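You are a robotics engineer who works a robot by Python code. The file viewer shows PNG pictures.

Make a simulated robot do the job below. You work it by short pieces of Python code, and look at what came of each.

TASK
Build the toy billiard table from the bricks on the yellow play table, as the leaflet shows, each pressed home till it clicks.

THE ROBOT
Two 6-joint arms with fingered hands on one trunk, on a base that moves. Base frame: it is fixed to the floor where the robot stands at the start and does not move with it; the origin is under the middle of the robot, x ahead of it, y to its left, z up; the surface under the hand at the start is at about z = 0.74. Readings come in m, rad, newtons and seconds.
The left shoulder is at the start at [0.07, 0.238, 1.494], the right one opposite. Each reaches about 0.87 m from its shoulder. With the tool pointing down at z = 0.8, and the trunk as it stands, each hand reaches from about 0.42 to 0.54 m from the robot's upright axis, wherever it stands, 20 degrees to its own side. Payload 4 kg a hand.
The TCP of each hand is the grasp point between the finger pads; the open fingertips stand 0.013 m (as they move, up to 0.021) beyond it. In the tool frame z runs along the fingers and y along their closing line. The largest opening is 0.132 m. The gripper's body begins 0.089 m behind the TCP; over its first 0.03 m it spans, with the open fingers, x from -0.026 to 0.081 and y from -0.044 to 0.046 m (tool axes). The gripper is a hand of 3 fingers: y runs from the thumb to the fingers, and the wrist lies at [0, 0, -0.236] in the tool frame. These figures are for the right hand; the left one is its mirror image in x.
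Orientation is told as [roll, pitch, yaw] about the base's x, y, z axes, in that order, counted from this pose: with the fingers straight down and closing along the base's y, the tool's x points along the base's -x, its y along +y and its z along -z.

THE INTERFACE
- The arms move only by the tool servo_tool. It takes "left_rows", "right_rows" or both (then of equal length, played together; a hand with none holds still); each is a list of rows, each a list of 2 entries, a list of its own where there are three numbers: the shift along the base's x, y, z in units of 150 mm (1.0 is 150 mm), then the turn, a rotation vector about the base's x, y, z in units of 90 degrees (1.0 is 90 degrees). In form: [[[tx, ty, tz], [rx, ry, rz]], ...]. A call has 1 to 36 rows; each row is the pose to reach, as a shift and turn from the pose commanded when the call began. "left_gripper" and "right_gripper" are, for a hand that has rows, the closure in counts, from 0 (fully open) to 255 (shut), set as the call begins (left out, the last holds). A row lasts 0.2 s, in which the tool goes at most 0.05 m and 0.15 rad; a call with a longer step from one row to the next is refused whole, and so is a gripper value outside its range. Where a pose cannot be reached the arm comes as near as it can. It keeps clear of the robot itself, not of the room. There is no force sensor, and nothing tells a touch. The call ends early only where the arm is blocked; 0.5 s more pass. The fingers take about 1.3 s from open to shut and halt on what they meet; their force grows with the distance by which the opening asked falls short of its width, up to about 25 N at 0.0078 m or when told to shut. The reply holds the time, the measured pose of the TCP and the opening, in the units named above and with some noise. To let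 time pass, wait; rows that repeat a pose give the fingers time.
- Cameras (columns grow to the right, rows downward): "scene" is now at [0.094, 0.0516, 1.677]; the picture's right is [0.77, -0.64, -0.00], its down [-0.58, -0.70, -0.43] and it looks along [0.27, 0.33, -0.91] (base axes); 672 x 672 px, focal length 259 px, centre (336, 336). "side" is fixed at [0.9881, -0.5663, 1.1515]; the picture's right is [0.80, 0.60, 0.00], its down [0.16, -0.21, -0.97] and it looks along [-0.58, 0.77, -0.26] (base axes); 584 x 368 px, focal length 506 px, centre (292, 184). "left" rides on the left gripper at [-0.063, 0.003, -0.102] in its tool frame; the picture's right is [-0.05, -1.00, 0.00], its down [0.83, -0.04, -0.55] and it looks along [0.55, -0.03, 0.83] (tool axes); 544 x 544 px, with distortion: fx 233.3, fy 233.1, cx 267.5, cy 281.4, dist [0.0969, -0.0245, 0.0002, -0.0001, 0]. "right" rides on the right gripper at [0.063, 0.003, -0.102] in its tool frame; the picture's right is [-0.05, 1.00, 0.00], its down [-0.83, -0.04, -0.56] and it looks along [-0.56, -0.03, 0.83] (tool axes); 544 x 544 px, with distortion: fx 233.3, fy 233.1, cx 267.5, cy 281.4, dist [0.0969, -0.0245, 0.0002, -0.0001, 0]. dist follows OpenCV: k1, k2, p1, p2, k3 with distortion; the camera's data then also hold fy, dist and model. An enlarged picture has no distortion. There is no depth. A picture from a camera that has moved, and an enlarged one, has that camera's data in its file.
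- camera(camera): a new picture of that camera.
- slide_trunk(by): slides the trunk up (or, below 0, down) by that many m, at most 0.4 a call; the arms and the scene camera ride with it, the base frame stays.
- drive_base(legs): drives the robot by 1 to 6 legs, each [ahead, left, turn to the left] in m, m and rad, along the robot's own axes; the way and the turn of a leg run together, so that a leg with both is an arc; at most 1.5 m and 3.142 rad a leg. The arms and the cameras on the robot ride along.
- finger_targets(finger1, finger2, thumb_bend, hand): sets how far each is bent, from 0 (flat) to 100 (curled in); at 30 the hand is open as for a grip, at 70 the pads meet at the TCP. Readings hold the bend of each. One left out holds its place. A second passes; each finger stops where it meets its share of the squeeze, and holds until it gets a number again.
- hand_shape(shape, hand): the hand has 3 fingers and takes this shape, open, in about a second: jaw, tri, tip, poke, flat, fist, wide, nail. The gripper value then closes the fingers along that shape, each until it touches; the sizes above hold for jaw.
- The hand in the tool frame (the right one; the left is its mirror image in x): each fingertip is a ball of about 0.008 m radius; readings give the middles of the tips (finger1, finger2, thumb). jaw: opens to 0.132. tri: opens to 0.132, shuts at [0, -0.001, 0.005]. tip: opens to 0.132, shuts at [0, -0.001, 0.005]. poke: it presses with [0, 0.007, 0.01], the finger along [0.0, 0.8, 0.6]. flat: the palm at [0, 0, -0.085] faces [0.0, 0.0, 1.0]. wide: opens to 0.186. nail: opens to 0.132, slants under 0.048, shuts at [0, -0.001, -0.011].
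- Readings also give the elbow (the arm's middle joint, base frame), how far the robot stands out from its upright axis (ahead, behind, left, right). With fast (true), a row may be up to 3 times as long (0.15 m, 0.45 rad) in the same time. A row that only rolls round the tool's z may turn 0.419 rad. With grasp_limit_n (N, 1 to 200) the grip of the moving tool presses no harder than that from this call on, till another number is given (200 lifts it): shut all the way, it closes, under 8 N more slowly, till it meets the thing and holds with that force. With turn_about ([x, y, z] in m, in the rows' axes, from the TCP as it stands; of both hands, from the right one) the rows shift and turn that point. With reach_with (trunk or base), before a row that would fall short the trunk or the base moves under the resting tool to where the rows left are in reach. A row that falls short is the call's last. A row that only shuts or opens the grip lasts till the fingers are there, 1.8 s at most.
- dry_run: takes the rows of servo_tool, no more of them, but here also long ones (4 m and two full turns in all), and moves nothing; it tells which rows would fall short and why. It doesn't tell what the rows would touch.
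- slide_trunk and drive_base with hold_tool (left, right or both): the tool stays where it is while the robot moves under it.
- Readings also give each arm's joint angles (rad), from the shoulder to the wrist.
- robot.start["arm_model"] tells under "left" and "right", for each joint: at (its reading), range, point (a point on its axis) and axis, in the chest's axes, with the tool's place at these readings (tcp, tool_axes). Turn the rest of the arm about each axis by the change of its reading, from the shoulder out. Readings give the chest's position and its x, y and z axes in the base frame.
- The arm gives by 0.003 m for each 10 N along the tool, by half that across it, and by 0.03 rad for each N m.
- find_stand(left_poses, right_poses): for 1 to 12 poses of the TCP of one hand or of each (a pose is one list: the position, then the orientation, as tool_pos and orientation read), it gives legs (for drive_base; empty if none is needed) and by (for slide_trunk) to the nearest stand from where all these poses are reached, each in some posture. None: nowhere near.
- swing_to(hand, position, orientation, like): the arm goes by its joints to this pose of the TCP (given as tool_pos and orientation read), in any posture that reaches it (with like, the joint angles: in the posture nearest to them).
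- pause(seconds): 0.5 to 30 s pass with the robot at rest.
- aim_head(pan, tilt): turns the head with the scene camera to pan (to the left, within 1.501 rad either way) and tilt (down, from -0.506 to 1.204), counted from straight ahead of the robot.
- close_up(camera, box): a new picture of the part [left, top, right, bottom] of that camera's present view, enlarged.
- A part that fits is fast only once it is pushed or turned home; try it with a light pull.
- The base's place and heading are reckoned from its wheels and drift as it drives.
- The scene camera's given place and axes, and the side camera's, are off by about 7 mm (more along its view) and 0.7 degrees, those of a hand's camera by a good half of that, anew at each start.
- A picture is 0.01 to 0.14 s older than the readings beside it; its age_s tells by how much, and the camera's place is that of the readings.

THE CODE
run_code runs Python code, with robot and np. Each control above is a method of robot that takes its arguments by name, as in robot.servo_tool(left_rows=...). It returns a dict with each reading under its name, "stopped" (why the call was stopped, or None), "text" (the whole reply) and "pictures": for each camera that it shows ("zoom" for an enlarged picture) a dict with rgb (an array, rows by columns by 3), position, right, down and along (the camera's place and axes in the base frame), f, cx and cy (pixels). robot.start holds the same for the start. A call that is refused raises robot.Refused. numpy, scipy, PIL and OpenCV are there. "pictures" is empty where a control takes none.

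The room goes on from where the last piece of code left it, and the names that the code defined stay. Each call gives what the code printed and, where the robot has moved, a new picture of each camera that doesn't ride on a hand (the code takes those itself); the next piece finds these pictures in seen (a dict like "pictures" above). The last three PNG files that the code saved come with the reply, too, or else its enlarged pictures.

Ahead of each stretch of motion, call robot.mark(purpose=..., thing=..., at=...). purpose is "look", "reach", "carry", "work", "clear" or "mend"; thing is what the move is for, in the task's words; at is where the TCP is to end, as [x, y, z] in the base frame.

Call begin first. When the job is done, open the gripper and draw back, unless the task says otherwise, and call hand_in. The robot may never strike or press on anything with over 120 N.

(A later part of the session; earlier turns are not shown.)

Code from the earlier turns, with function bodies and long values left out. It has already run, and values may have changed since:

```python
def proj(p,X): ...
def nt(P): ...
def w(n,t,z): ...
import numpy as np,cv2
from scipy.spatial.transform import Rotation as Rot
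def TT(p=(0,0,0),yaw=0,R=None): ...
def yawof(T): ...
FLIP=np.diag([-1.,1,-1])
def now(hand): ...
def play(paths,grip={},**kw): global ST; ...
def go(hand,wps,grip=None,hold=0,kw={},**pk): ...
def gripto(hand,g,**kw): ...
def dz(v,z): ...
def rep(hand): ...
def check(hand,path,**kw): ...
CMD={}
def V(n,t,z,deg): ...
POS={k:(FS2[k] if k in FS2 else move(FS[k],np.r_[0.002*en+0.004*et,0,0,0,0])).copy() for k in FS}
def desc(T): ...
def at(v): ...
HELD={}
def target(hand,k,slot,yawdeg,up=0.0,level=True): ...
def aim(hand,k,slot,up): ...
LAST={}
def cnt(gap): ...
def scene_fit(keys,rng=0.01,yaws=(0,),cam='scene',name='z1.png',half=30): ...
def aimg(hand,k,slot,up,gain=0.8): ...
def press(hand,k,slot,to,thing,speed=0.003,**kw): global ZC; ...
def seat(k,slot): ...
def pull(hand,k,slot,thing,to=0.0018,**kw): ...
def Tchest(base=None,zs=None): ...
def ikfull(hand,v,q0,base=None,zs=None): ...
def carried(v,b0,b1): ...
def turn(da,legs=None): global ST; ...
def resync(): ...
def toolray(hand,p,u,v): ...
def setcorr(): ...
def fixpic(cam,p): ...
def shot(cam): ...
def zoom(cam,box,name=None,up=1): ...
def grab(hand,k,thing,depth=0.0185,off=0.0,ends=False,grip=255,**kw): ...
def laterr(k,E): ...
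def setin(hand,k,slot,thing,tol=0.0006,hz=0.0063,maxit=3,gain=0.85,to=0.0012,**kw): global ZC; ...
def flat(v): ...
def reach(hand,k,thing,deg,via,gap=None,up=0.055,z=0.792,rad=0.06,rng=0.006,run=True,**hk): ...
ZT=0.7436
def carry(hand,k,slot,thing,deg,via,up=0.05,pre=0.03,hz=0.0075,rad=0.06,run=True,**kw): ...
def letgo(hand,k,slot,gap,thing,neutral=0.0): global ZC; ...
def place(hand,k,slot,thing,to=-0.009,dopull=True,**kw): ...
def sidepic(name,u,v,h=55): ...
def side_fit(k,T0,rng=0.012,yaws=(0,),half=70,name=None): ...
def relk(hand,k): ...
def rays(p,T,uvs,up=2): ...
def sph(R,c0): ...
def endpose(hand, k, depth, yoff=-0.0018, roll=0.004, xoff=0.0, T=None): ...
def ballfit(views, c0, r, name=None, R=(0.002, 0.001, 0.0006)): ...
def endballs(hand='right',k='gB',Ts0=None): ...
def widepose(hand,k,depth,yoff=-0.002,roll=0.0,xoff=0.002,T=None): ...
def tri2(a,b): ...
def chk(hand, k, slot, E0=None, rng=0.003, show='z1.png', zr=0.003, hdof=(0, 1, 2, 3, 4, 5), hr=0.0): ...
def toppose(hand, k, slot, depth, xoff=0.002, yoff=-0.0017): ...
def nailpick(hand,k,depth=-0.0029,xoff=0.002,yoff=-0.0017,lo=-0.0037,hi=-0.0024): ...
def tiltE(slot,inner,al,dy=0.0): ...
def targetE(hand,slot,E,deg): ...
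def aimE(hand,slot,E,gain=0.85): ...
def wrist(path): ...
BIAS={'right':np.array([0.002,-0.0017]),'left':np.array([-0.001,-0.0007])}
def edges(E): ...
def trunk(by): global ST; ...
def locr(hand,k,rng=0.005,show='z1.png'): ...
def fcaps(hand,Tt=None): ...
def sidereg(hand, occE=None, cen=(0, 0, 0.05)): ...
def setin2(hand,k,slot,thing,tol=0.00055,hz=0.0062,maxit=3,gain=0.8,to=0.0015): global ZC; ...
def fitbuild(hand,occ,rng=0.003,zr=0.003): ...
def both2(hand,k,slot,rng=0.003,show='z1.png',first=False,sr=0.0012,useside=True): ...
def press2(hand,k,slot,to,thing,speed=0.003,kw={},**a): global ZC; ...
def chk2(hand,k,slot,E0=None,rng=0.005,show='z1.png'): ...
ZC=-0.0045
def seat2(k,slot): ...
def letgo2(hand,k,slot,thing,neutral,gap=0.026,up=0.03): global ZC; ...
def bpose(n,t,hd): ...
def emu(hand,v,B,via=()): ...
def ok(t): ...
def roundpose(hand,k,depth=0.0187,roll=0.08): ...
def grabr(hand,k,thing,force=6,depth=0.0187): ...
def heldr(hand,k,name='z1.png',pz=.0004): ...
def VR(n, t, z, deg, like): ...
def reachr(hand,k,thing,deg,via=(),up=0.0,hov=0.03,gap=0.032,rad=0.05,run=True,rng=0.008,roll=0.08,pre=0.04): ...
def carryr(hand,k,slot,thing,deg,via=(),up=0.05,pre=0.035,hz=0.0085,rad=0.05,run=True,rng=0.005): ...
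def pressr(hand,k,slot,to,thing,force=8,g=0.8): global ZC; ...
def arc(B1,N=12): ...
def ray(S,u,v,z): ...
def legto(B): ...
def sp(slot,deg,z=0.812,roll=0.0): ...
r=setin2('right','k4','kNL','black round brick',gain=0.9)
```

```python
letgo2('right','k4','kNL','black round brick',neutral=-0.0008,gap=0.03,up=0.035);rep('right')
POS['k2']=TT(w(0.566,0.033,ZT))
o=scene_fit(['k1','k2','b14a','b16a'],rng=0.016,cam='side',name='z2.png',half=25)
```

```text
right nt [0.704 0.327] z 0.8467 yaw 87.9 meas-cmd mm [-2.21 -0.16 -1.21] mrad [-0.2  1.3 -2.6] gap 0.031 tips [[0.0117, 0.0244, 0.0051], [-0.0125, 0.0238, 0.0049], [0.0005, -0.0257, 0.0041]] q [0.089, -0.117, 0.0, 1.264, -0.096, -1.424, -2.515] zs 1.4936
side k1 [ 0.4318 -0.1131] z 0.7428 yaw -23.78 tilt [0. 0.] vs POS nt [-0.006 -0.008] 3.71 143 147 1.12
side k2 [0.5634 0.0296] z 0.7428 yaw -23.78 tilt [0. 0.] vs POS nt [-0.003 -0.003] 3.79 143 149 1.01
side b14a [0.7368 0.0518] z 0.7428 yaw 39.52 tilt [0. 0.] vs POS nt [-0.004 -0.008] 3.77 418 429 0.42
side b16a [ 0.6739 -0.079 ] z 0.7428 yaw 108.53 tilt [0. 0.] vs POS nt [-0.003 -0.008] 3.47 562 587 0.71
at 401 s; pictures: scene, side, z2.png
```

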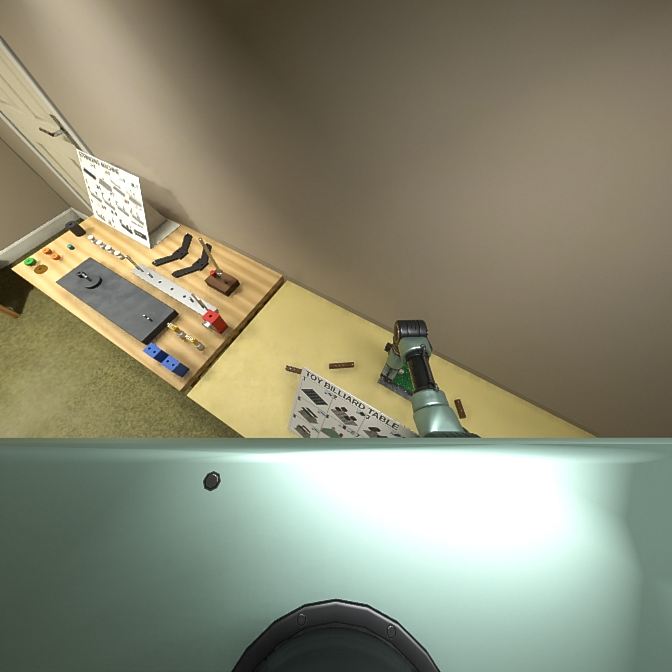

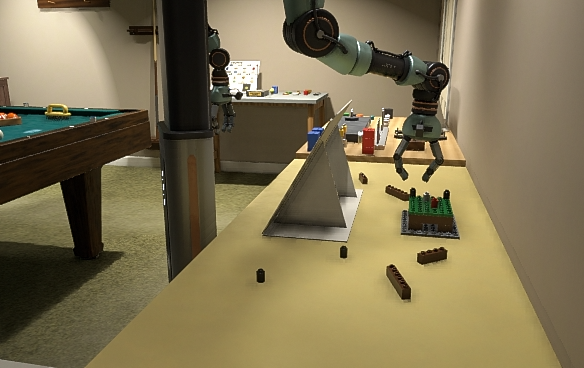

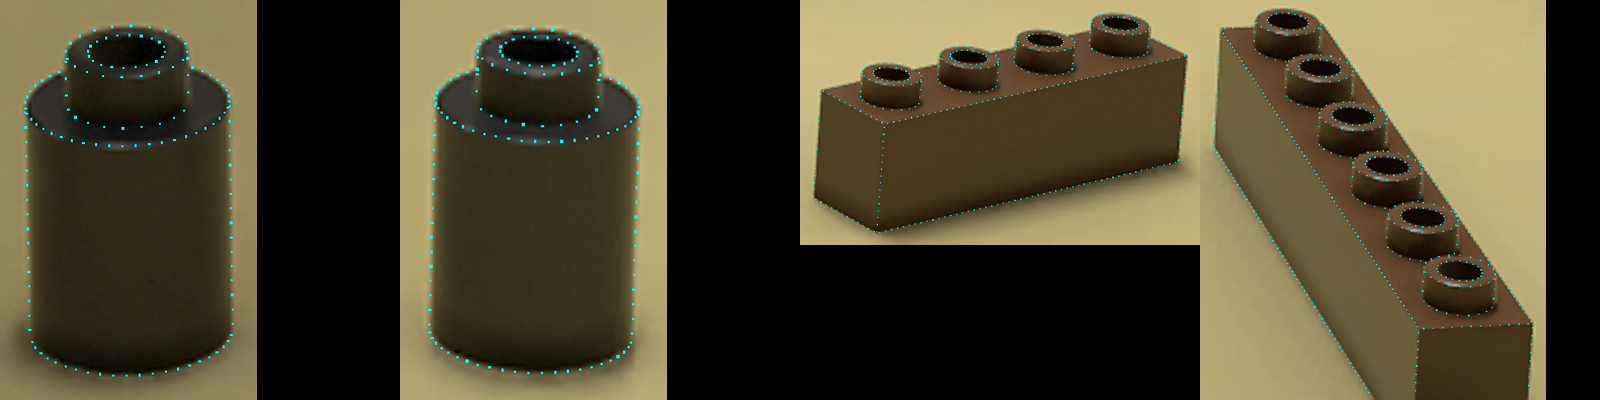

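```python
POS['k2']=TT(w(0.5697,0.0375,ZT))
for k in('b14a','b16a'):POS[k]=TT(o[k][:3,3]+w(0.0063,0.0078,0.0008),yawof(o[k]))
p=reachr('right','k2','black round brick',88,via=[V(0.70,0.10,0.85,88),V(0.63,0.03,0.84,88)],run=False,rad=0.05,pre=0.03)
print(np.round([np.r_[nt(x[:3]),x[2:5]] for x in p],3))
g=dz(p[-1],-0.03);check('right',wrist(np.array([p[-1],g])))
```

```text
check right rows 13 ik err 0.000 arm clr 0.054 hand clr 0.023 qmin [-0.66 -0.09  1.29] qmax [0.07 0.51 1.71]
every row is in reach
right fingertips at the last pose, as now bent (base frame): [[0.488, 0.245, 0.759], [0.479, 0.268, 0.759], [0.529, 0.275, 0.757]]
[[0.706 0.31  0.848 0.065 0.018]
 [0.705 0.278 0.848 0.055 0.015]
 [0.704 0.239 0.849 0.043 0.012]
 [0.703 0.199 0.849 0.031 0.009]
 [0.702 0.16  0.849 0.019 0.005]
 [0.698 0.121 0.849 0.007 0.002]
 [0.682 0.085 0.847 0.001 0.   ]
 [0.656 0.056 0.844 0.    0.   ]
 [0.624 0.035 0.838 0.013 0.   ]
 [0.586 0.037 0.827 0.06  0.   ]
 [0.572 0.039 0.81  0.08  0.   ]
 [0.572 0.039 0.798 0.08  0.   ]
 [0.572 0.039 0.792 0.08  0.   ]]
check right rows 2 ik err 0.000 arm clr 0.049 hand clr 0.023 qmin [-0.61  0.32  1.42] qmax [-0.54  0.37  1.57]
at 401 s; pictures: scene, side
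```

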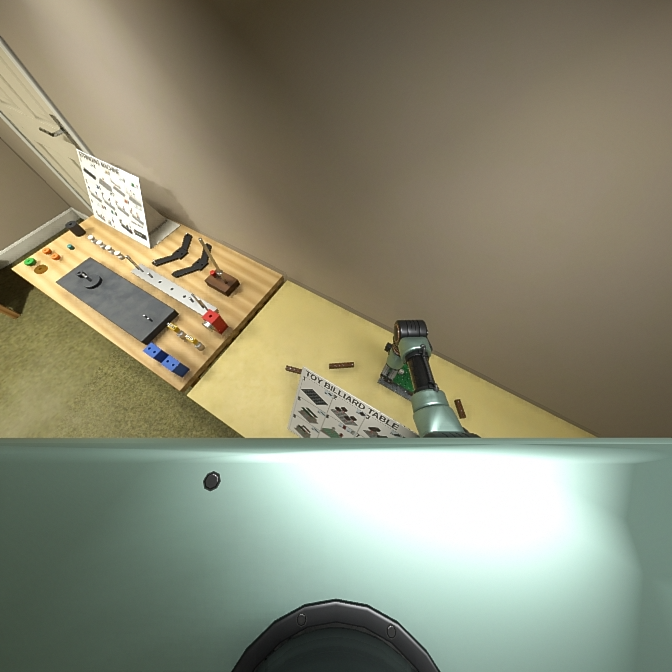

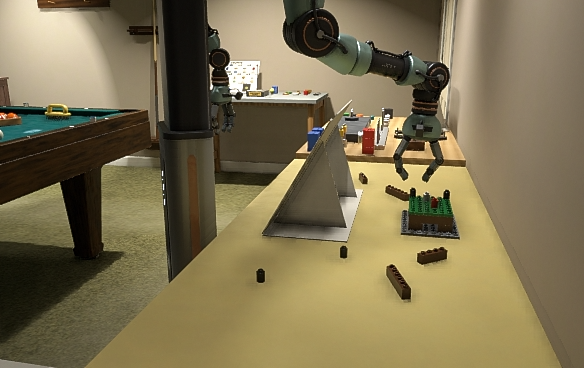

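```python
def VT(n,t,z,deg,roll=0.08):
    v=V(n,t,z,deg);v[3]=roll;return v
reachr('right','k2','black round brick',88,via=[VT(0.70,0.10,0.852,88),VT(0.63,0.03,0.84,88)],rad=0.05,pre=0.03)
```

```text
check right rows 13 ik err 0.000 arm clr 0.054 hand clr 0.023 qmin [-0.65 -0.09  1.29] qmax [0.07 0.52 1.7 ]
None
right nt [0.569 0.04 ] z 0.7915 yaw 87.9 meas-cmd mm [-2.41 -0.24 -0.76] mrad [ 1.   0.6 -1.1] gap 0.0325 tips [[0.0119, 0.0247, 0.0051], [-0.012, 0.0254, 0.0051], [-0.0001, -0.0262, 0.0049]] q [-0.611, 0.367, 0.0, 1.571, 0.417, -1.028, -2.574] zs 1.4939
k2 [0.5684 0.0359] z 0.7436 yaw -23.78 tilt [0. 0.] moved [-0.5 -2.   0. ] 2.67 {'n': 146, 'N': 154, 'sg': 1.14, 'sd': [0.03, 0.04, 0.0, 0.0, 0.0, 0.0]}
  part in tool: mm [ 4.31 -3.18 47.75] up mrad [ 0.6 80.9] yaw -111.78
at 405 s; pictures: scene, side, z1.png
```

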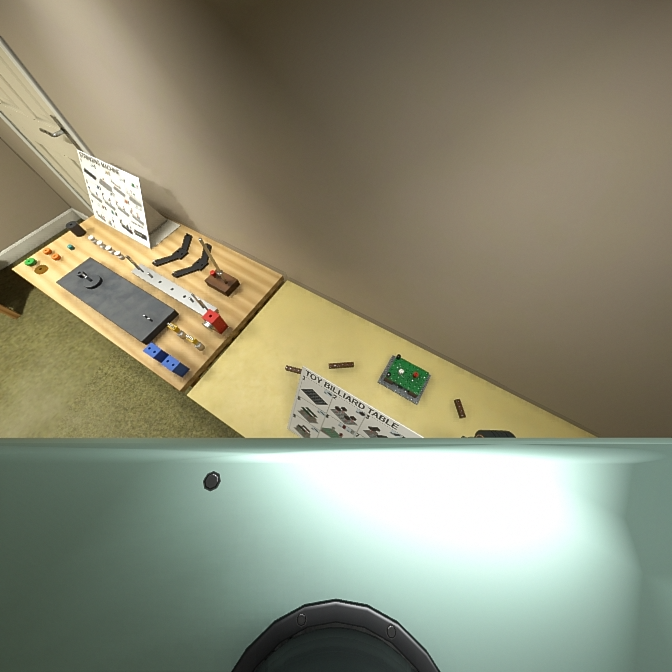

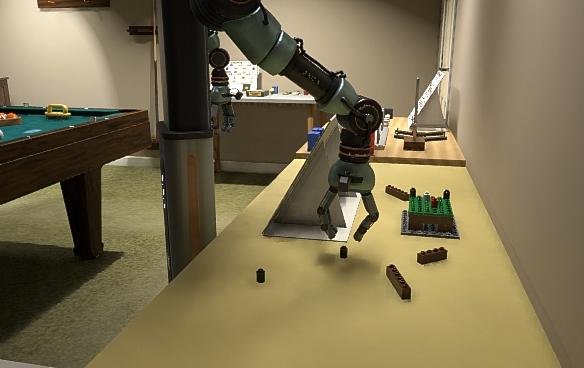

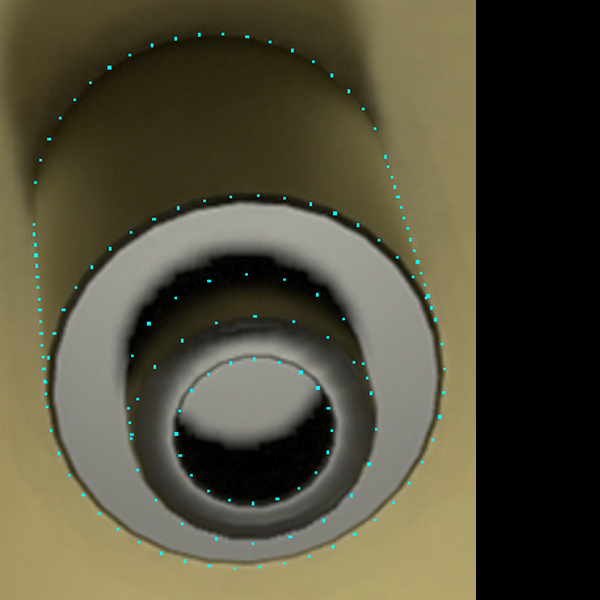

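```python
grabr('right','k2','black round brick',force=6,depth=0.0185)
H=HELD['right']
if 0.0165<H[2,3]<0.0195 and abs(H[0,2])<0.08:
    c=CMD['right'].copy();robot.mark(purpose="carry",thing="black round brick",at=at(target('right','k2','kNR',88,0)))
    go('right',[(dz(c,0.014),0.007)]);s=heldr('right','k2')
    p=carryr('right','k2','kNR','black round brick',88,via=[(0.68,0.06,0.845,88)],up=0.045,pre=0.03,run=False,rad=0.05)
```

```text
k2 [0.5687 0.0359] z 0.7436 yaw -23.78 tilt [0. 0.] moved [0.2 0.1 0. ] 2.77 {'n': 148, 'N': 156, 'sg': 1.31, 'sd': [0.03, 0.04, 0.0, 0.0, 0.0, 0.0]}
  part in tool: mm [ 1.25  1.61 19.96] up mrad [-5.3 74. ] yaw -111.79
right nt [0.572 0.037] z 0.7637 yaw 88.0 meas-cmd mm [-0.6  -0.8   0.87] mrad [-5.4 -4.1 -0.7] gap 0.0045 tips [[0.012, 0.0115, 0.0048], [-0.0121, 0.0142, 0.0056], [0.0005, -0.0102, 0.0039]] q [-0.55, 0.335, 0.0, 1.431, 0.417, -0.951, -2.637] zs 1.4939
in hand [ 3.26  1.95 17.65] [-20.  77.] 1.86 {'n': 66, 'N': 90, 'sg': 1.75, 'sd': [0.17, 0.3, 0.28, 14.11, 9.03, 0.0]}
in hand [ 3.28  2.6  17.93] [-40.  65.] 2.27 {'n': 82, 'N': 90, 'sg': 1.92, 'sd': [0.18, 0.33, 0.35, 13.0, 8.07, 0.0]}
check right rows 13 ik err 0.000 arm clr 0.055 hand clr 0.025 qmin [-0.63  0.13  1.36] qmax [-0.08  0.49  1.69]
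every row is in reach
right fingertips at the last pose, as now bent (base frame): [[0.552, 0.466, 0.817], [0.541, 0.487, 0.817], [0.568, 0.485, 0.817]]
[[ 0.573  0.037  0.786  0.079 -0.001 88.   ]
 [ 0.573  0.037  0.805  0.079 -0.001 88.   ]
 [ 0.592  0.041  0.826  0.076 -0.008 88.   ]
 [ 0.629  0.049  0.834  0.071 -0.021 88.   ]
 [ 0.663  0.063  0.841  0.067 -0.033 88.   ]
 [ 0.685  0.094  0.846  0.065 -0.04  88.   ]
 [ 0.692  0.131  0.848  0.065 -0.04  88.   ]
 [ 0.699  0.169  0.849  0.065 -0.04  88.   ]
 [ 0.705  0.206  0.851  0.065 -0.04  88.   ]
 [ 0.707  0.215  0.84   0.065 -0.04  88.   ]
 [ 0.707  0.216  0.831  0.065 -0.04  88.   ]
 [ 0.707  0.216  0.825  0.065 -0.04  88.   ]
 [ 0.707  0.216  0.821  0.065 -0.04  88.   ]]
at 409 s; pictures: scene, side, z1.png
```

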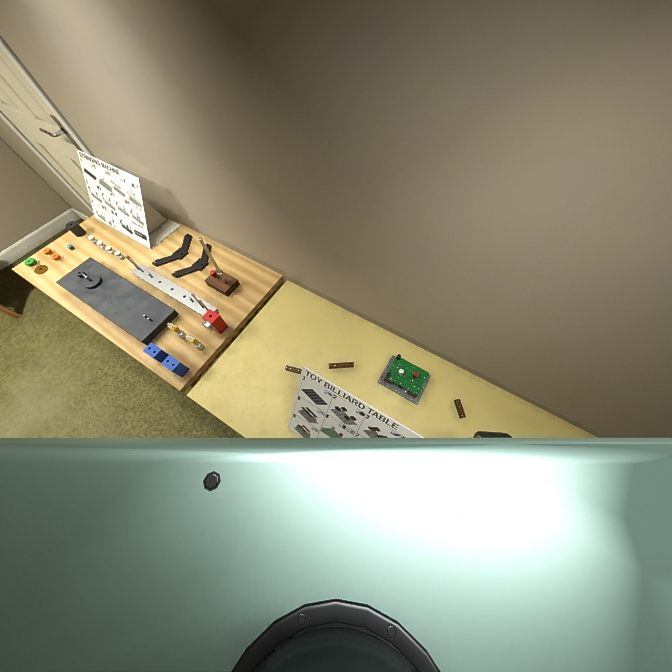

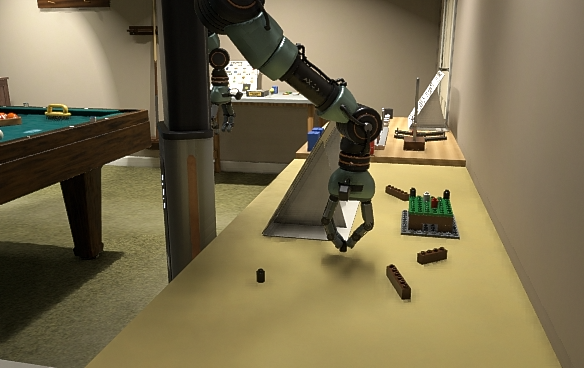

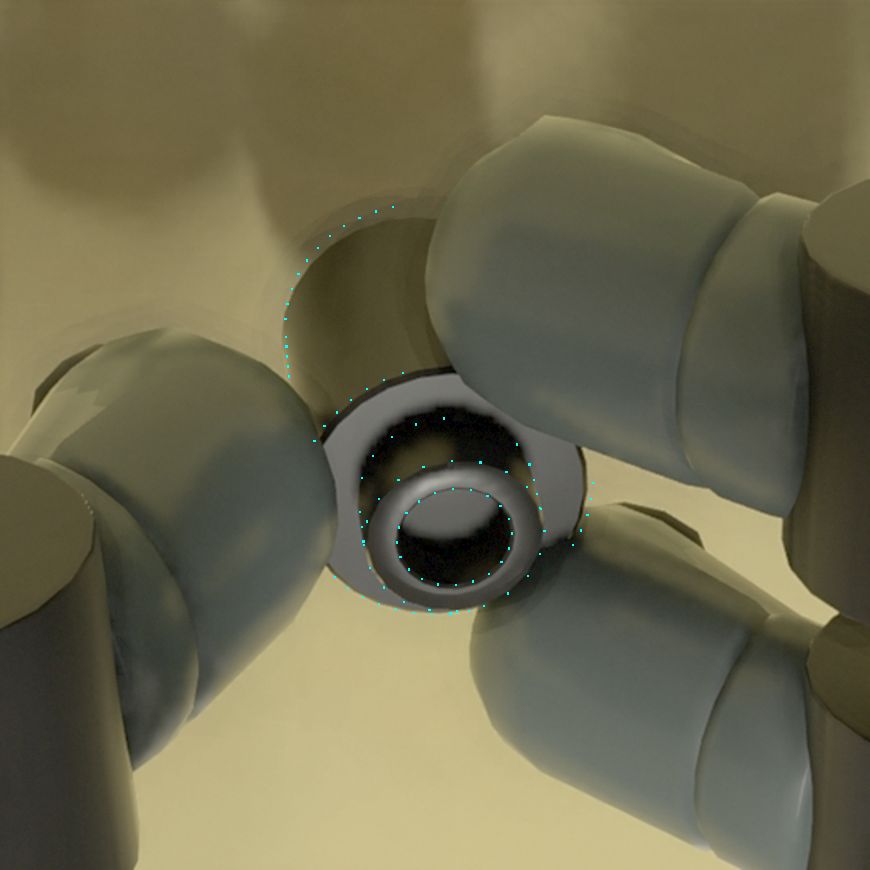

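```python
HELD['right']=TT([0.0015,0.0028,0.0199],R=Rot.from_rotvec([0.075,0,0]).as_matrix()@FLIP);heldr('right','k2',pz=.0006)
u,v=proj(shot('side'),now('right')[:3,3]+w(-0.0055,-0.0065,-0.004))[0];sidepic('z2.png',u,v,35);rep('right')
```

```text
in hand [ 1.59  2.38 20.19] [-29.  76.] 2.5 {'n': 79, 'N': 85, 'sg': 1.9, 'sd': [0.17, 0.33, 0.47, 11.48, 7.87, 0.0]}
right nt [0.573 0.038] z 0.7765 yaw 87.8 meas-cmd mm [-0.19  0.94 -0.29] mrad [-4.9 -3.  -2.7] gap 0.0044 tips [[0.012, 0.0115, 0.0048], [-0.0121, 0.0142, 0.0056], [0.0005, -0.0102, 0.0039]] q [-0.583, 0.351, 0.0, 1.497, 0.419, -0.981, -2.608] zs 1.4939
at 409 s; pictures: z1.png, z2.png
```

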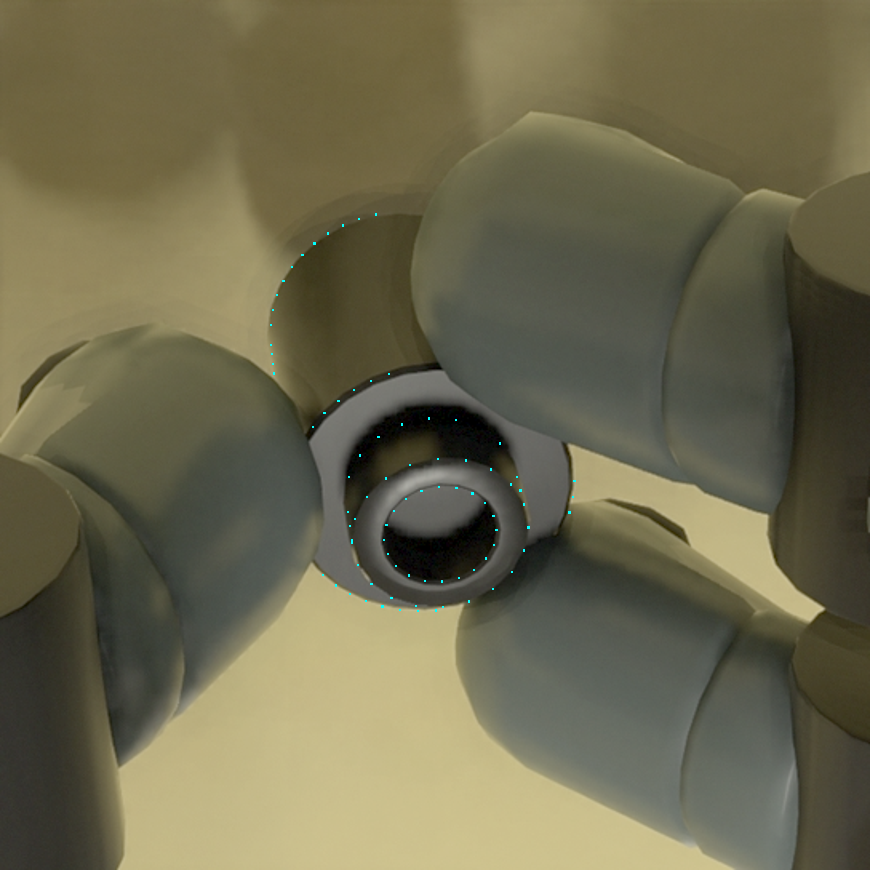

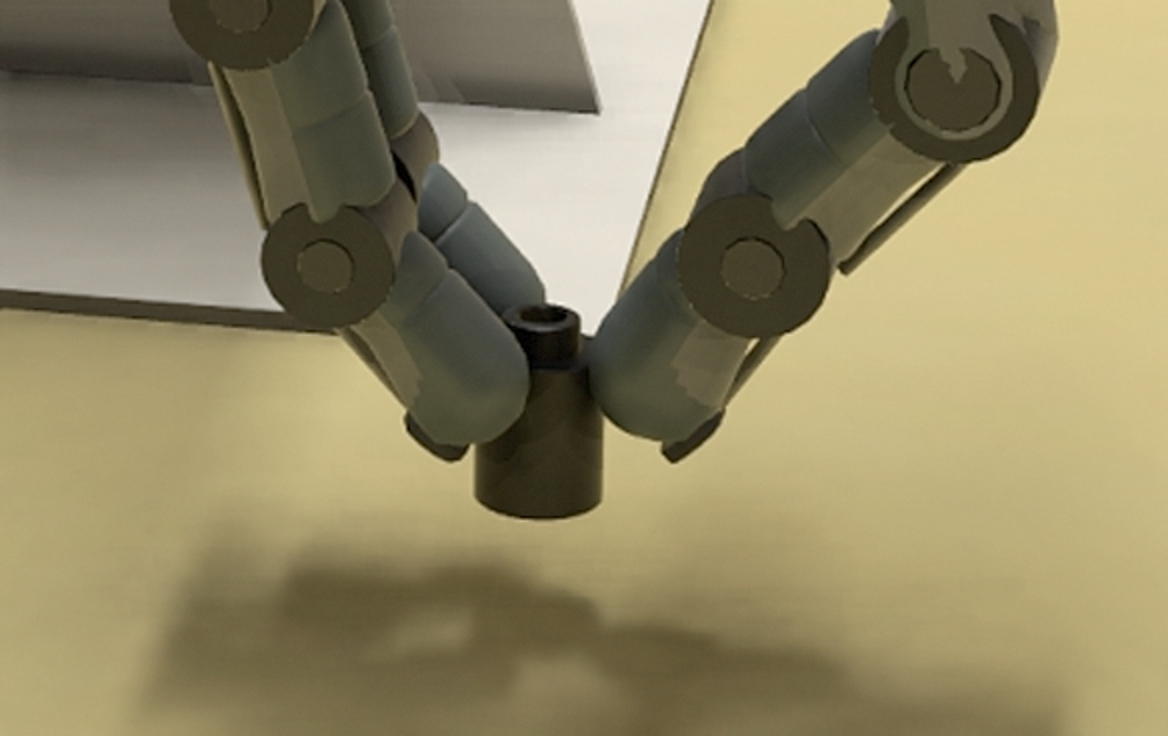

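```python
c=CMD['right'].copy();Tt=now('right');Th=Tt@HELD['right'];d=Th[2,3]-0.0004-ZT;print(d)
robot.mark(purpose="mend",thing="black round brick",at=at(dz(c,-d-0.002)))
go('right',[(dz(c,-d-0.0003),0.006)])
c=CMD['right'].copy();play({'right':np.array([c,c])},{'right':cnt(0.018)});rep('right')
POS['k2']=TT([*Th[:2,3],ZT]);locr('right','k2',0.003);H=relk('right','k2')
```

```text
0.012525396389835297
right nt [0.571 0.037] z 0.7640 yaw 88.0 meas-cmd mm [-1.71 -0.61  0.04] mrad [-5.4 -3.1  0.1] gap 0.0197 tips [[0.0125, 0.0178, 0.0057], [-0.0122, 0.0175, 0.0047], [0.0009, -0.0191, 0.0038]] q [-0.553, 0.333, 0.0, 1.435, 0.417, -0.951, -2.635] zs 1.4939
k2 [0.5672 0.0361] z 0.7436 yaw -23.78 tilt [0. 0.] moved [-1.3 -1.1  0. ] 2.71 {'n': 136, 'N': 145, 'sg': 1.27, 'sd': [0.03, 0.04, 0.0, 0.0, 0.0, 0.0]}
  part in tool: mm [ 1.26  2.01 20.59] up mrad [-3.7 73.5] yaw -111.84
at 412 s; pictures: scene, side, z1.png
```

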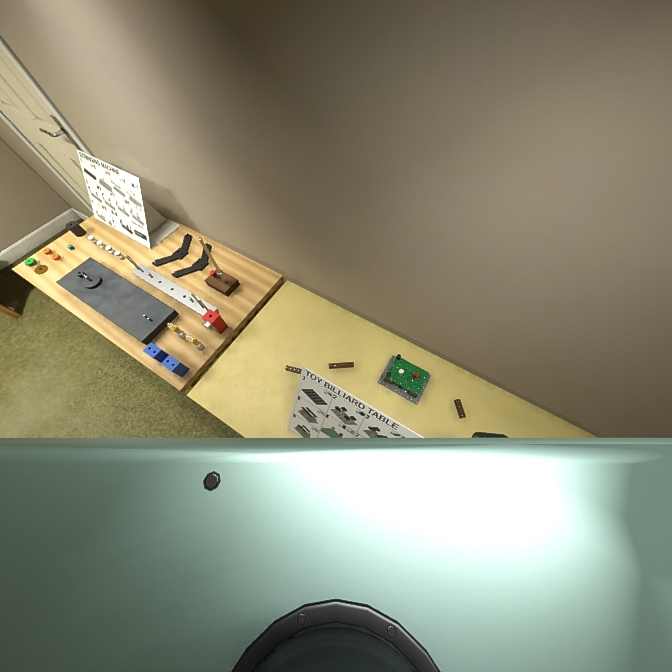

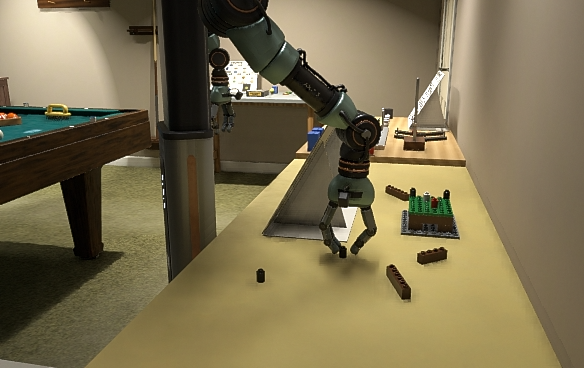

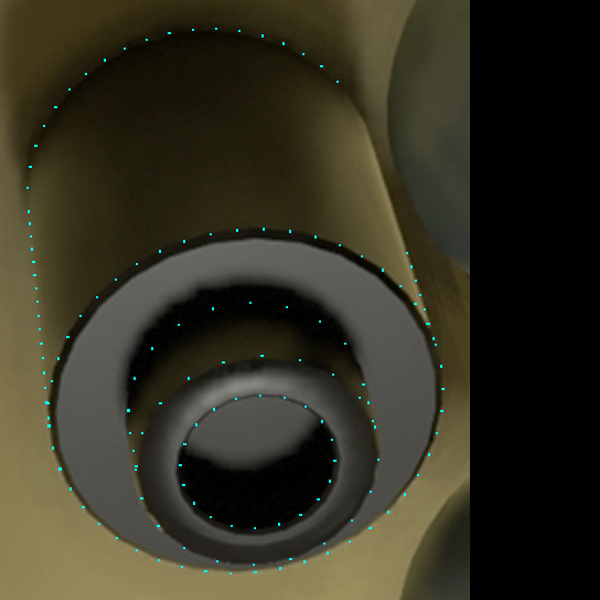

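```python
def closer(hand,k,force=6,depth=0.0184):
    locr(hand,k,0.003,show=None);H=relk(hand,k);e=H[:2,3]-BIAS[hand]-[0,0.002]
    for it in range(2):
        if np.abs(e).max()>0.0022 or abs(H[2,3]-depth)>0.0009:
            v=roundpose(hand,k,depth);c=CMD[hand];v[3:5]=c[3:5];go(hand,[(c+0.9*(v-c),0.003)]);locr(hand,k,0.003,show=None);H=relk(hand,k);e=H[:2,3]-BIAS[hand]-[0,0.002]
    gripto(hand,255,grasp_limit_n=force);rep(hand)
    HELD[hand]=TT([BIAS[hand][0],H[1,3]*.5+.001,H[2,3]],R=Rot.from_rotvec([0.075,0,0]).as_matrix()@FLIP);return heldr(hand,k,pz=.0002)
def grabr(hand,k,thing,force=6,depth=0.0184):
    v=roundpose(hand,k,depth);robot.mark(purpose="reach",thing=thing,at=at(v))
    go(hand,[(dz(v,0.02),0.01),(v,0.009)],rad=0.006,hold=1);return closer(hand,k,force,depth)
closer('right','k2')
```

```text
k2 [0.5672 0.0361] z 0.7436 yaw -23.78 tilt [0. 0.] moved [ 0. -0.  0.] 2.63 {'n': 135, 'N': 145, 'sg': 1.16, 'sd': [0.03, 0.04, 0.0, 0.0, 0.0, 0.0]}
  part in tool: mm [ 1.26  2.01 20.59] up mrad [-3.7 73.5] yaw -111.84
k2 [0.5676 0.0367] z 0.7436 yaw -23.78 tilt [0. 0.] moved [0.1 0.6 0. ] 2.45 {'n': 148, 'N': 156, 'sg': 1.8, 'sd': [0.04, 0.05, 0.0, 0.0, 0.0, 0.0]}
  part in tool: mm [ 2.92  0.65 18.23] up mrad [-4.5 74.2] yaw -111.72
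right nt [0.57  0.039] z 0.7616 yaw 87.9 meas-cmd mm [-1.94  0.8  -0.45] mrad [-4.8 -3.9 -2. ] gap 0.0069 tips [[0.0119, 0.0109, 0.0046], [-0.012, 0.0097, 0.0047], [0.0, -0.0142, 0.0031]] q [-0.552, 0.326, 0.0, 1.428, 0.41, -0.948, -2.637] zs 1.4939
in hand [ 2.4  -0.32 18.16] [-17.  54.] 1.62 {'n': 97, 'N': 101, 'sg': 1.89, 'sd': [0.15, 0.23, 0.19, 10.33, 7.45, 0.0]}
at 413 s; pictures: scene, side, z1.png
```

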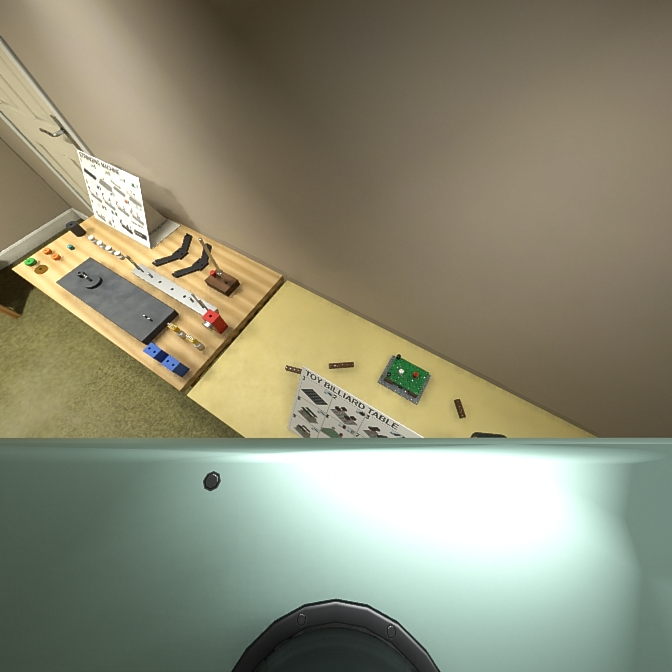

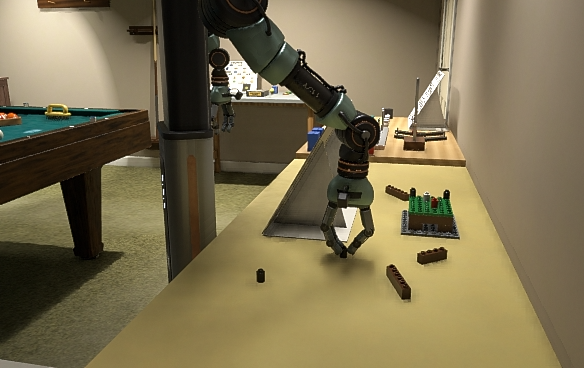

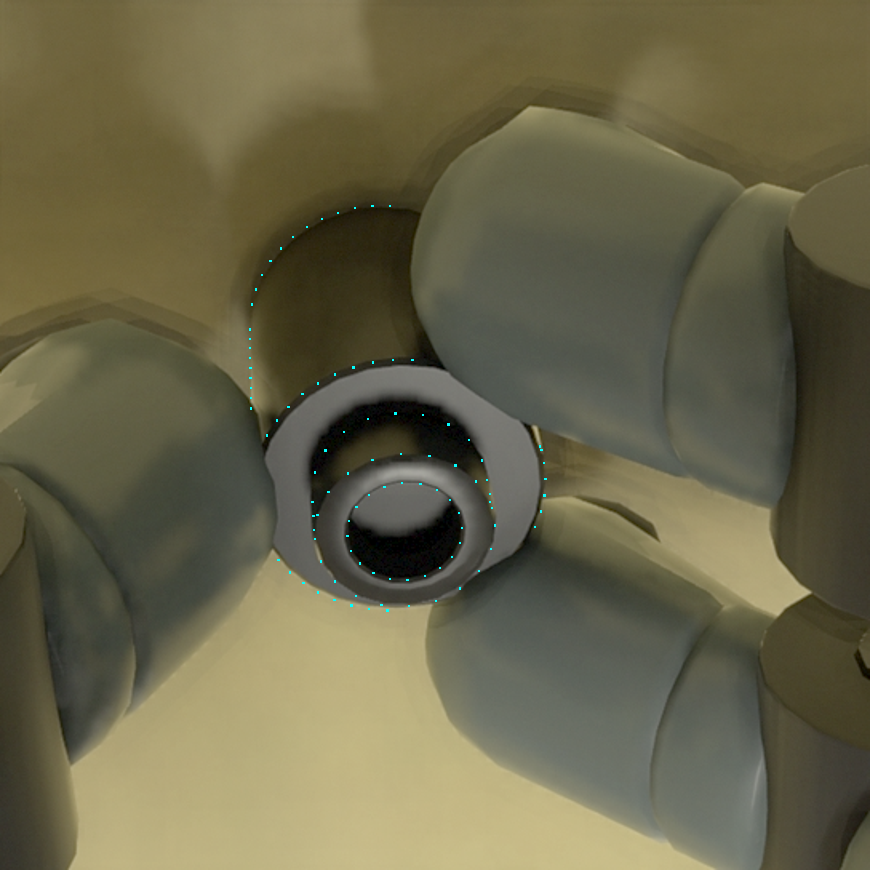

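```python
HELD['right']=TT([0.0018,0.0005,0.0187],R=Rot.from_rotvec([0.063,0,0]).as_matrix()@FLIP)
c=CMD['right'].copy()
E=carryr('right','k2','kNR','black round brick',88,via=[(dz(c,0.012),0.007),(dz(c,0.055),0.022),(0.68,0.06,0.845,88)],up=0,pre=0.03,rad=0.04,rng=0.006)
```

```text
check right rows 15 ik err 0.000 arm clr 0.051 hand clr 0.024 qmin [-0.64  0.11  1.36] qmax [-0.08  0.48  1.67]
None
right nt [0.704 0.216] z 0.8217 yaw 88.0 meas-cmd mm [-1.11  0.35 -0.22] mrad [-3.6 -1.8  0.6] gap 0.0077 tips [[0.0119, 0.0109, 0.0046], [-0.0121, 0.0112, 0.0048], [-0.0006, -0.0136, 0.0039]] q [-0.091, 0.11, 0.0, 1.379, 0.147, -1.339, -2.578] zs 1.4938
plate [0.7422 0.2691] z 0.7438 yaw 90.44 tilt [ 0.7 -0. ] moved [-0.26 -0.54  0.16] 2697 2826 0.51
  side reg [0.7358 0.2626] z 0.7433 yaw 90.29 tilt [ 1.4 -2.5] 3628 4074 0.64
  ==> two views: xyz mm [1.44 0.09 8.64] tilt [-27.1   2.8] held [ 1.5   0.31 18.14] [25. 60.] score 1.95 328 377 0.68 meas-cmd [-1.1  0.3 -0.2]
at 417 s; pictures: scene, side, z1.png
```

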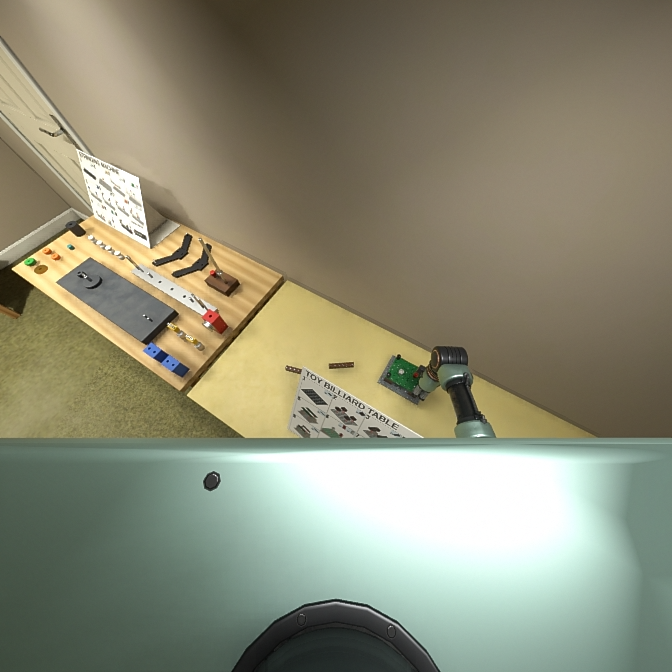

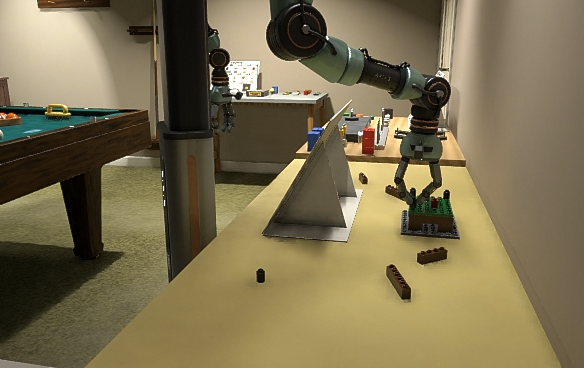

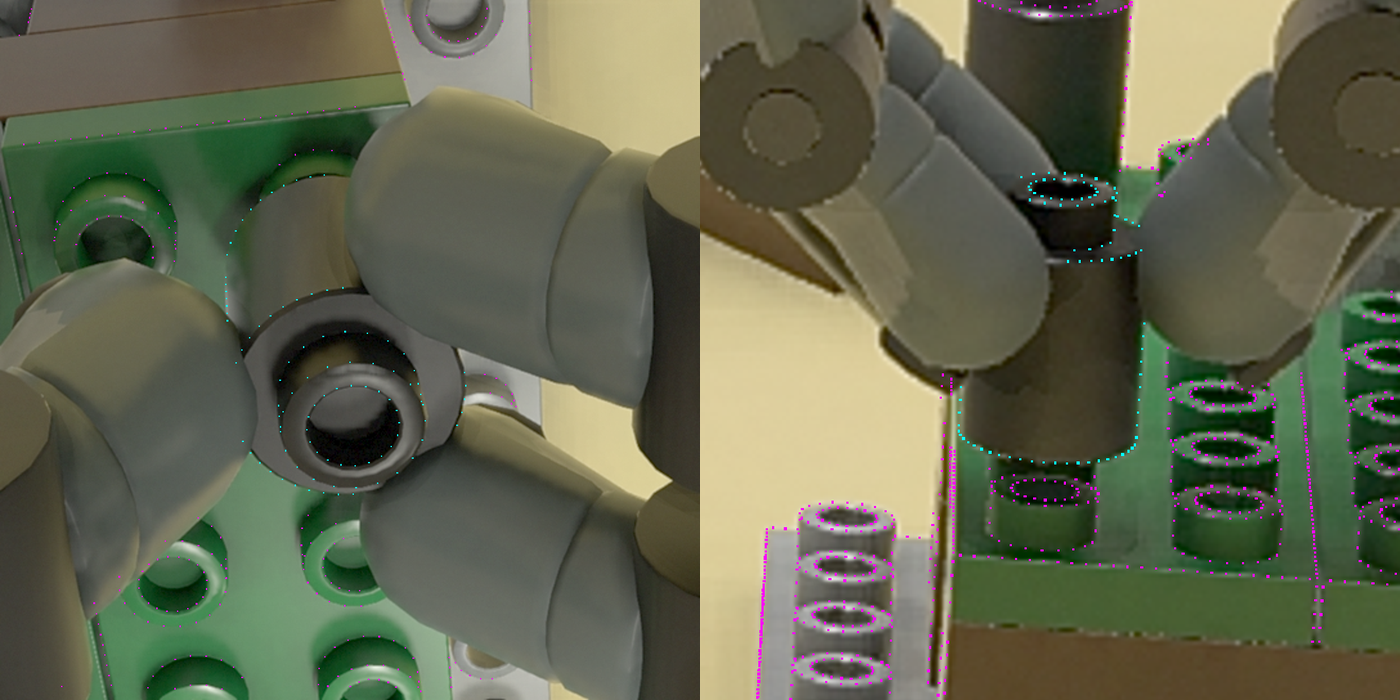

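```python
r=setin2('right','k2','kNR','black round brick',gain=0.8);print(r,ZC)
```

```text
plate [0.7425 0.2682] z 0.7428 yaw 90.33 tilt [-0.1  0.4] moved [ 0.64 -0.78 -0.91] 2677 2795 0.52
  side reg [0.7358 0.2625] z 0.7433 yaw 90.29 tilt [ 1.2 -2.1] 3531 3962 0.63
  ==> two views: xyz mm [ 0.37 -0.98  6.16] tilt [ 2.7 19.9] held [ 1.78 -0.16 18.37] [10. 81.] score 1.81 328 388 0.8 meas-cmd [-0.2  0.  -0.9]
plate [0.7413 0.2686] z 0.7437 yaw 90.39 tilt [-0.1  1.5] moved [-1.23 -0.05  0.86] 2666 2758 0.52
  side reg [0.7358 0.2625] z 0.7433 yaw 90.29 tilt [ 1.1 -2.1] 3498 3935 0.62
  ==> two views: xyz mm [0.05 0.24 6.22] tilt [  8.9 -29.9] held [ 1.7   0.35 18.37] [ 7. 51.] score 1.82 340 379 0.82 meas-cmd [-1.3  0.1 -0. ]
plate [0.7418 0.2698] z 0.7432 yaw 90.47 tilt [0.  1.8] moved [-0.03  1.32 -0.5 ] 2595 2699 0.5
  side reg [0.7358 0.2625] z 0.7433 yaw 90.28 tilt [ 1.  -2.2] 3465 3888 0.62
  ==> two views: xyz mm [-0.82  1.09  4.24] tilt [ 6.1 -6.1] held [ 1.83  0.51 17.69] [ 7. 52.] score 2.02 333 372 0.69 meas-cmd [-1.8  0.5  1.6]
False 0.0015
at 421 s; pictures: scene, side, z1.png
```

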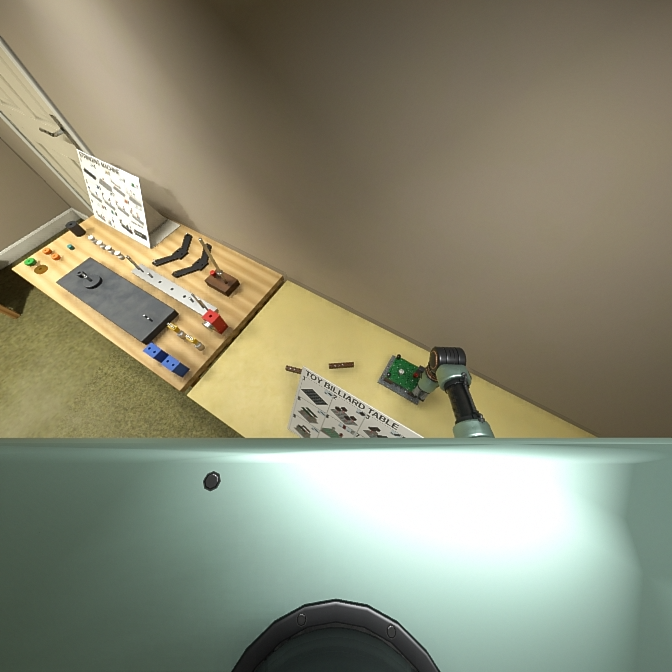

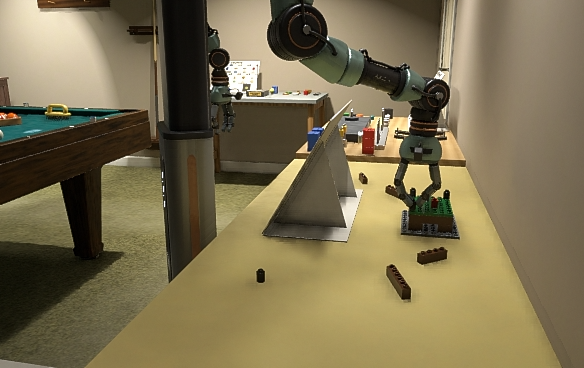

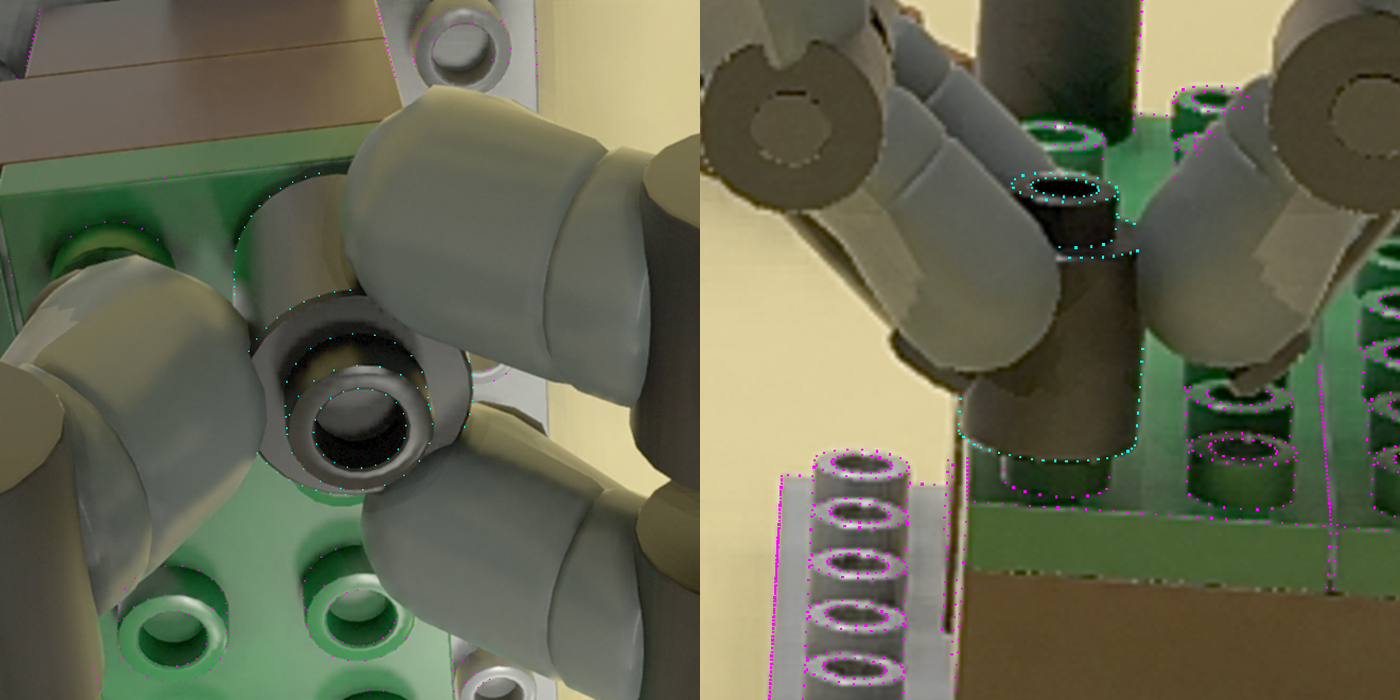

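```python
def shiftE(hand,g=0.85,z=None):
    E=LAST['E'];d=LAST['Tb'][:3,:3]@np.r_[-g*E[:2,3],0];v=CMD[hand].copy();v[:2]+=d[:2]
    if z is not None:v[2]+=z-E[2,3]
    return v
robot.mark(purpose="mend",thing="black round brick",at=at(dz(CMD['right'],-0.0015)))
v=dz(shiftE('right',0.8),0.0040);go('right',[(dz(CMD['right'],0.0032),0.003),(v,0.0015)],hold=1,rad=0.0005);E=both2('right','k2','kNR')
```

```text
plate [0.7416 0.2689] z 0.7441 yaw 90.35 tilt [0.9 0.1] moved [ 0.17 -0.94  0.94] 2609 2721 0.5
  side reg [0.7358 0.2625] z 0.7433 yaw 90.29 tilt [ 1.1 -2. ] 3531 3950 0.63
  ==> two views: xyz mm [-0.63  0.19  6.09] tilt [  6.1 -10.8] held [ 1.73  0.51 18.27] [ 7. 48.] score 2.26 317 365 0.63 meas-cmd [-1.4 -1.   0.9]
at 423 s; pictures: scene, side, z1.png
```

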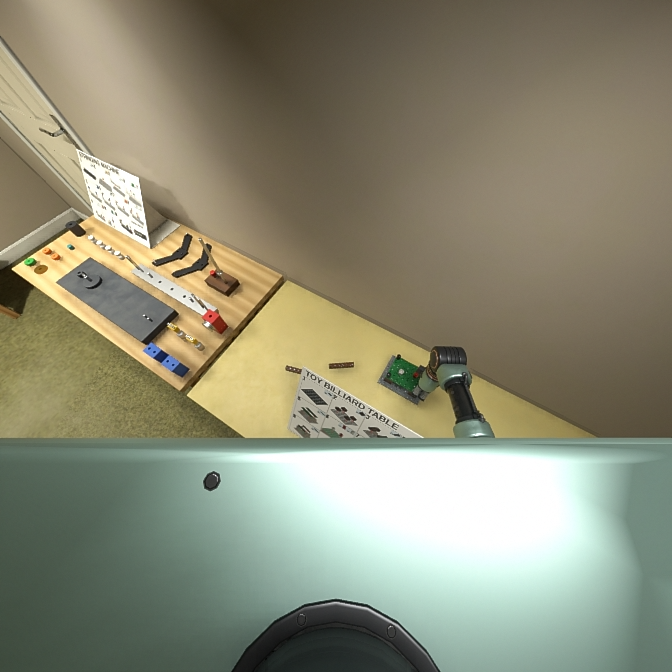

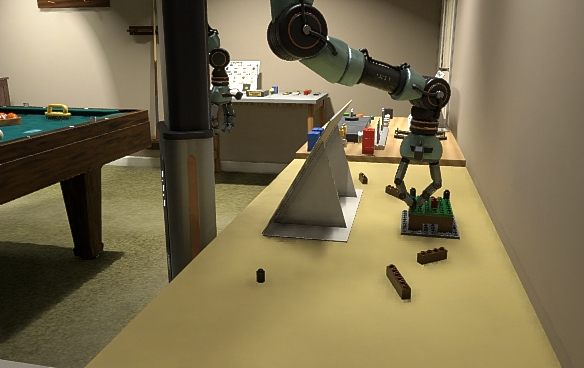

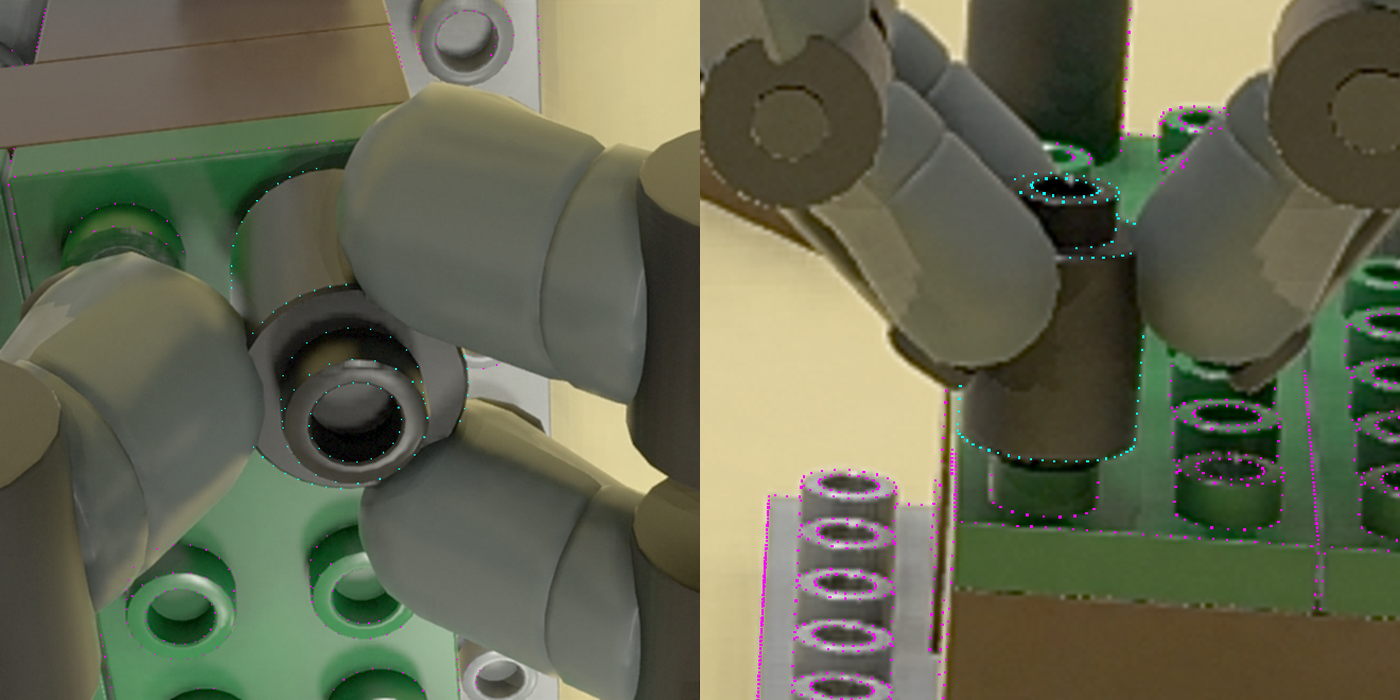

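```python
def down3(hand,k,slot,thing,g=0.9,to=0.0015):
    global ZC
    E=LAST['E'];v=shiftE(hand,g,to);mid=dz(v,max(0.0052,E[2,3]-0.0005)-to)
    robot.mark(purpose="carry",thing=thing,at=at(dz(v,-to)))
    go(hand,[(mid,0.001),(v,0.0016)],hold=1,rad=0.0003);ZC=to;return both2(hand,k,slot)
def setin3(hand,k,slot,thing,tol=0.00065,hz=0.0062,maxit=3,gain=0.85):
    E=LAST['E'];robot.mark(purpose="carry",thing=thing,at=at(aim(hand,k,slot,0)))
    for i in range(maxit):
        tl=np.linalg.norm(E[:2,2])
        if laterr(k,E)<tol and tl<0.04:break
        v=aimg(hand,k,slot,hz,gain) if tl>(0.025 if i==0 else 0.04) else shiftE(hand,gain,hz)
        go(hand,[(v,0.002)],hold=1);E=both2(hand,k,slot)
    if laterr(k,E)>0.0009:print('not centred');return False
    E=down3(hand,k,slot,thing);return E[2,3]<0.0038
E=down3('right','k2','kNR','black round brick')
```

```text
plate [0.7414 0.2682] z 0.7438 yaw 90.54 tilt [1.2 1.2] moved [ 0.14 -0.72 -0.36] 2567 2684 0.52
  side reg [0.7361 0.2623] z 0.7433 yaw 90.43 tilt [ 1.1 -2.1] 3452 3856 0.62
  ==> two views: xyz mm [-0.08  0.08  3.03] tilt [40.8 -4.4] held [ 2.38  0.72 18.04] [-31.  49.] score 1.81 318 370 0.78 meas-cmd [-1.3 -1.2  1.9]
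at 424 s; pictures: scene, side, z1.png
```

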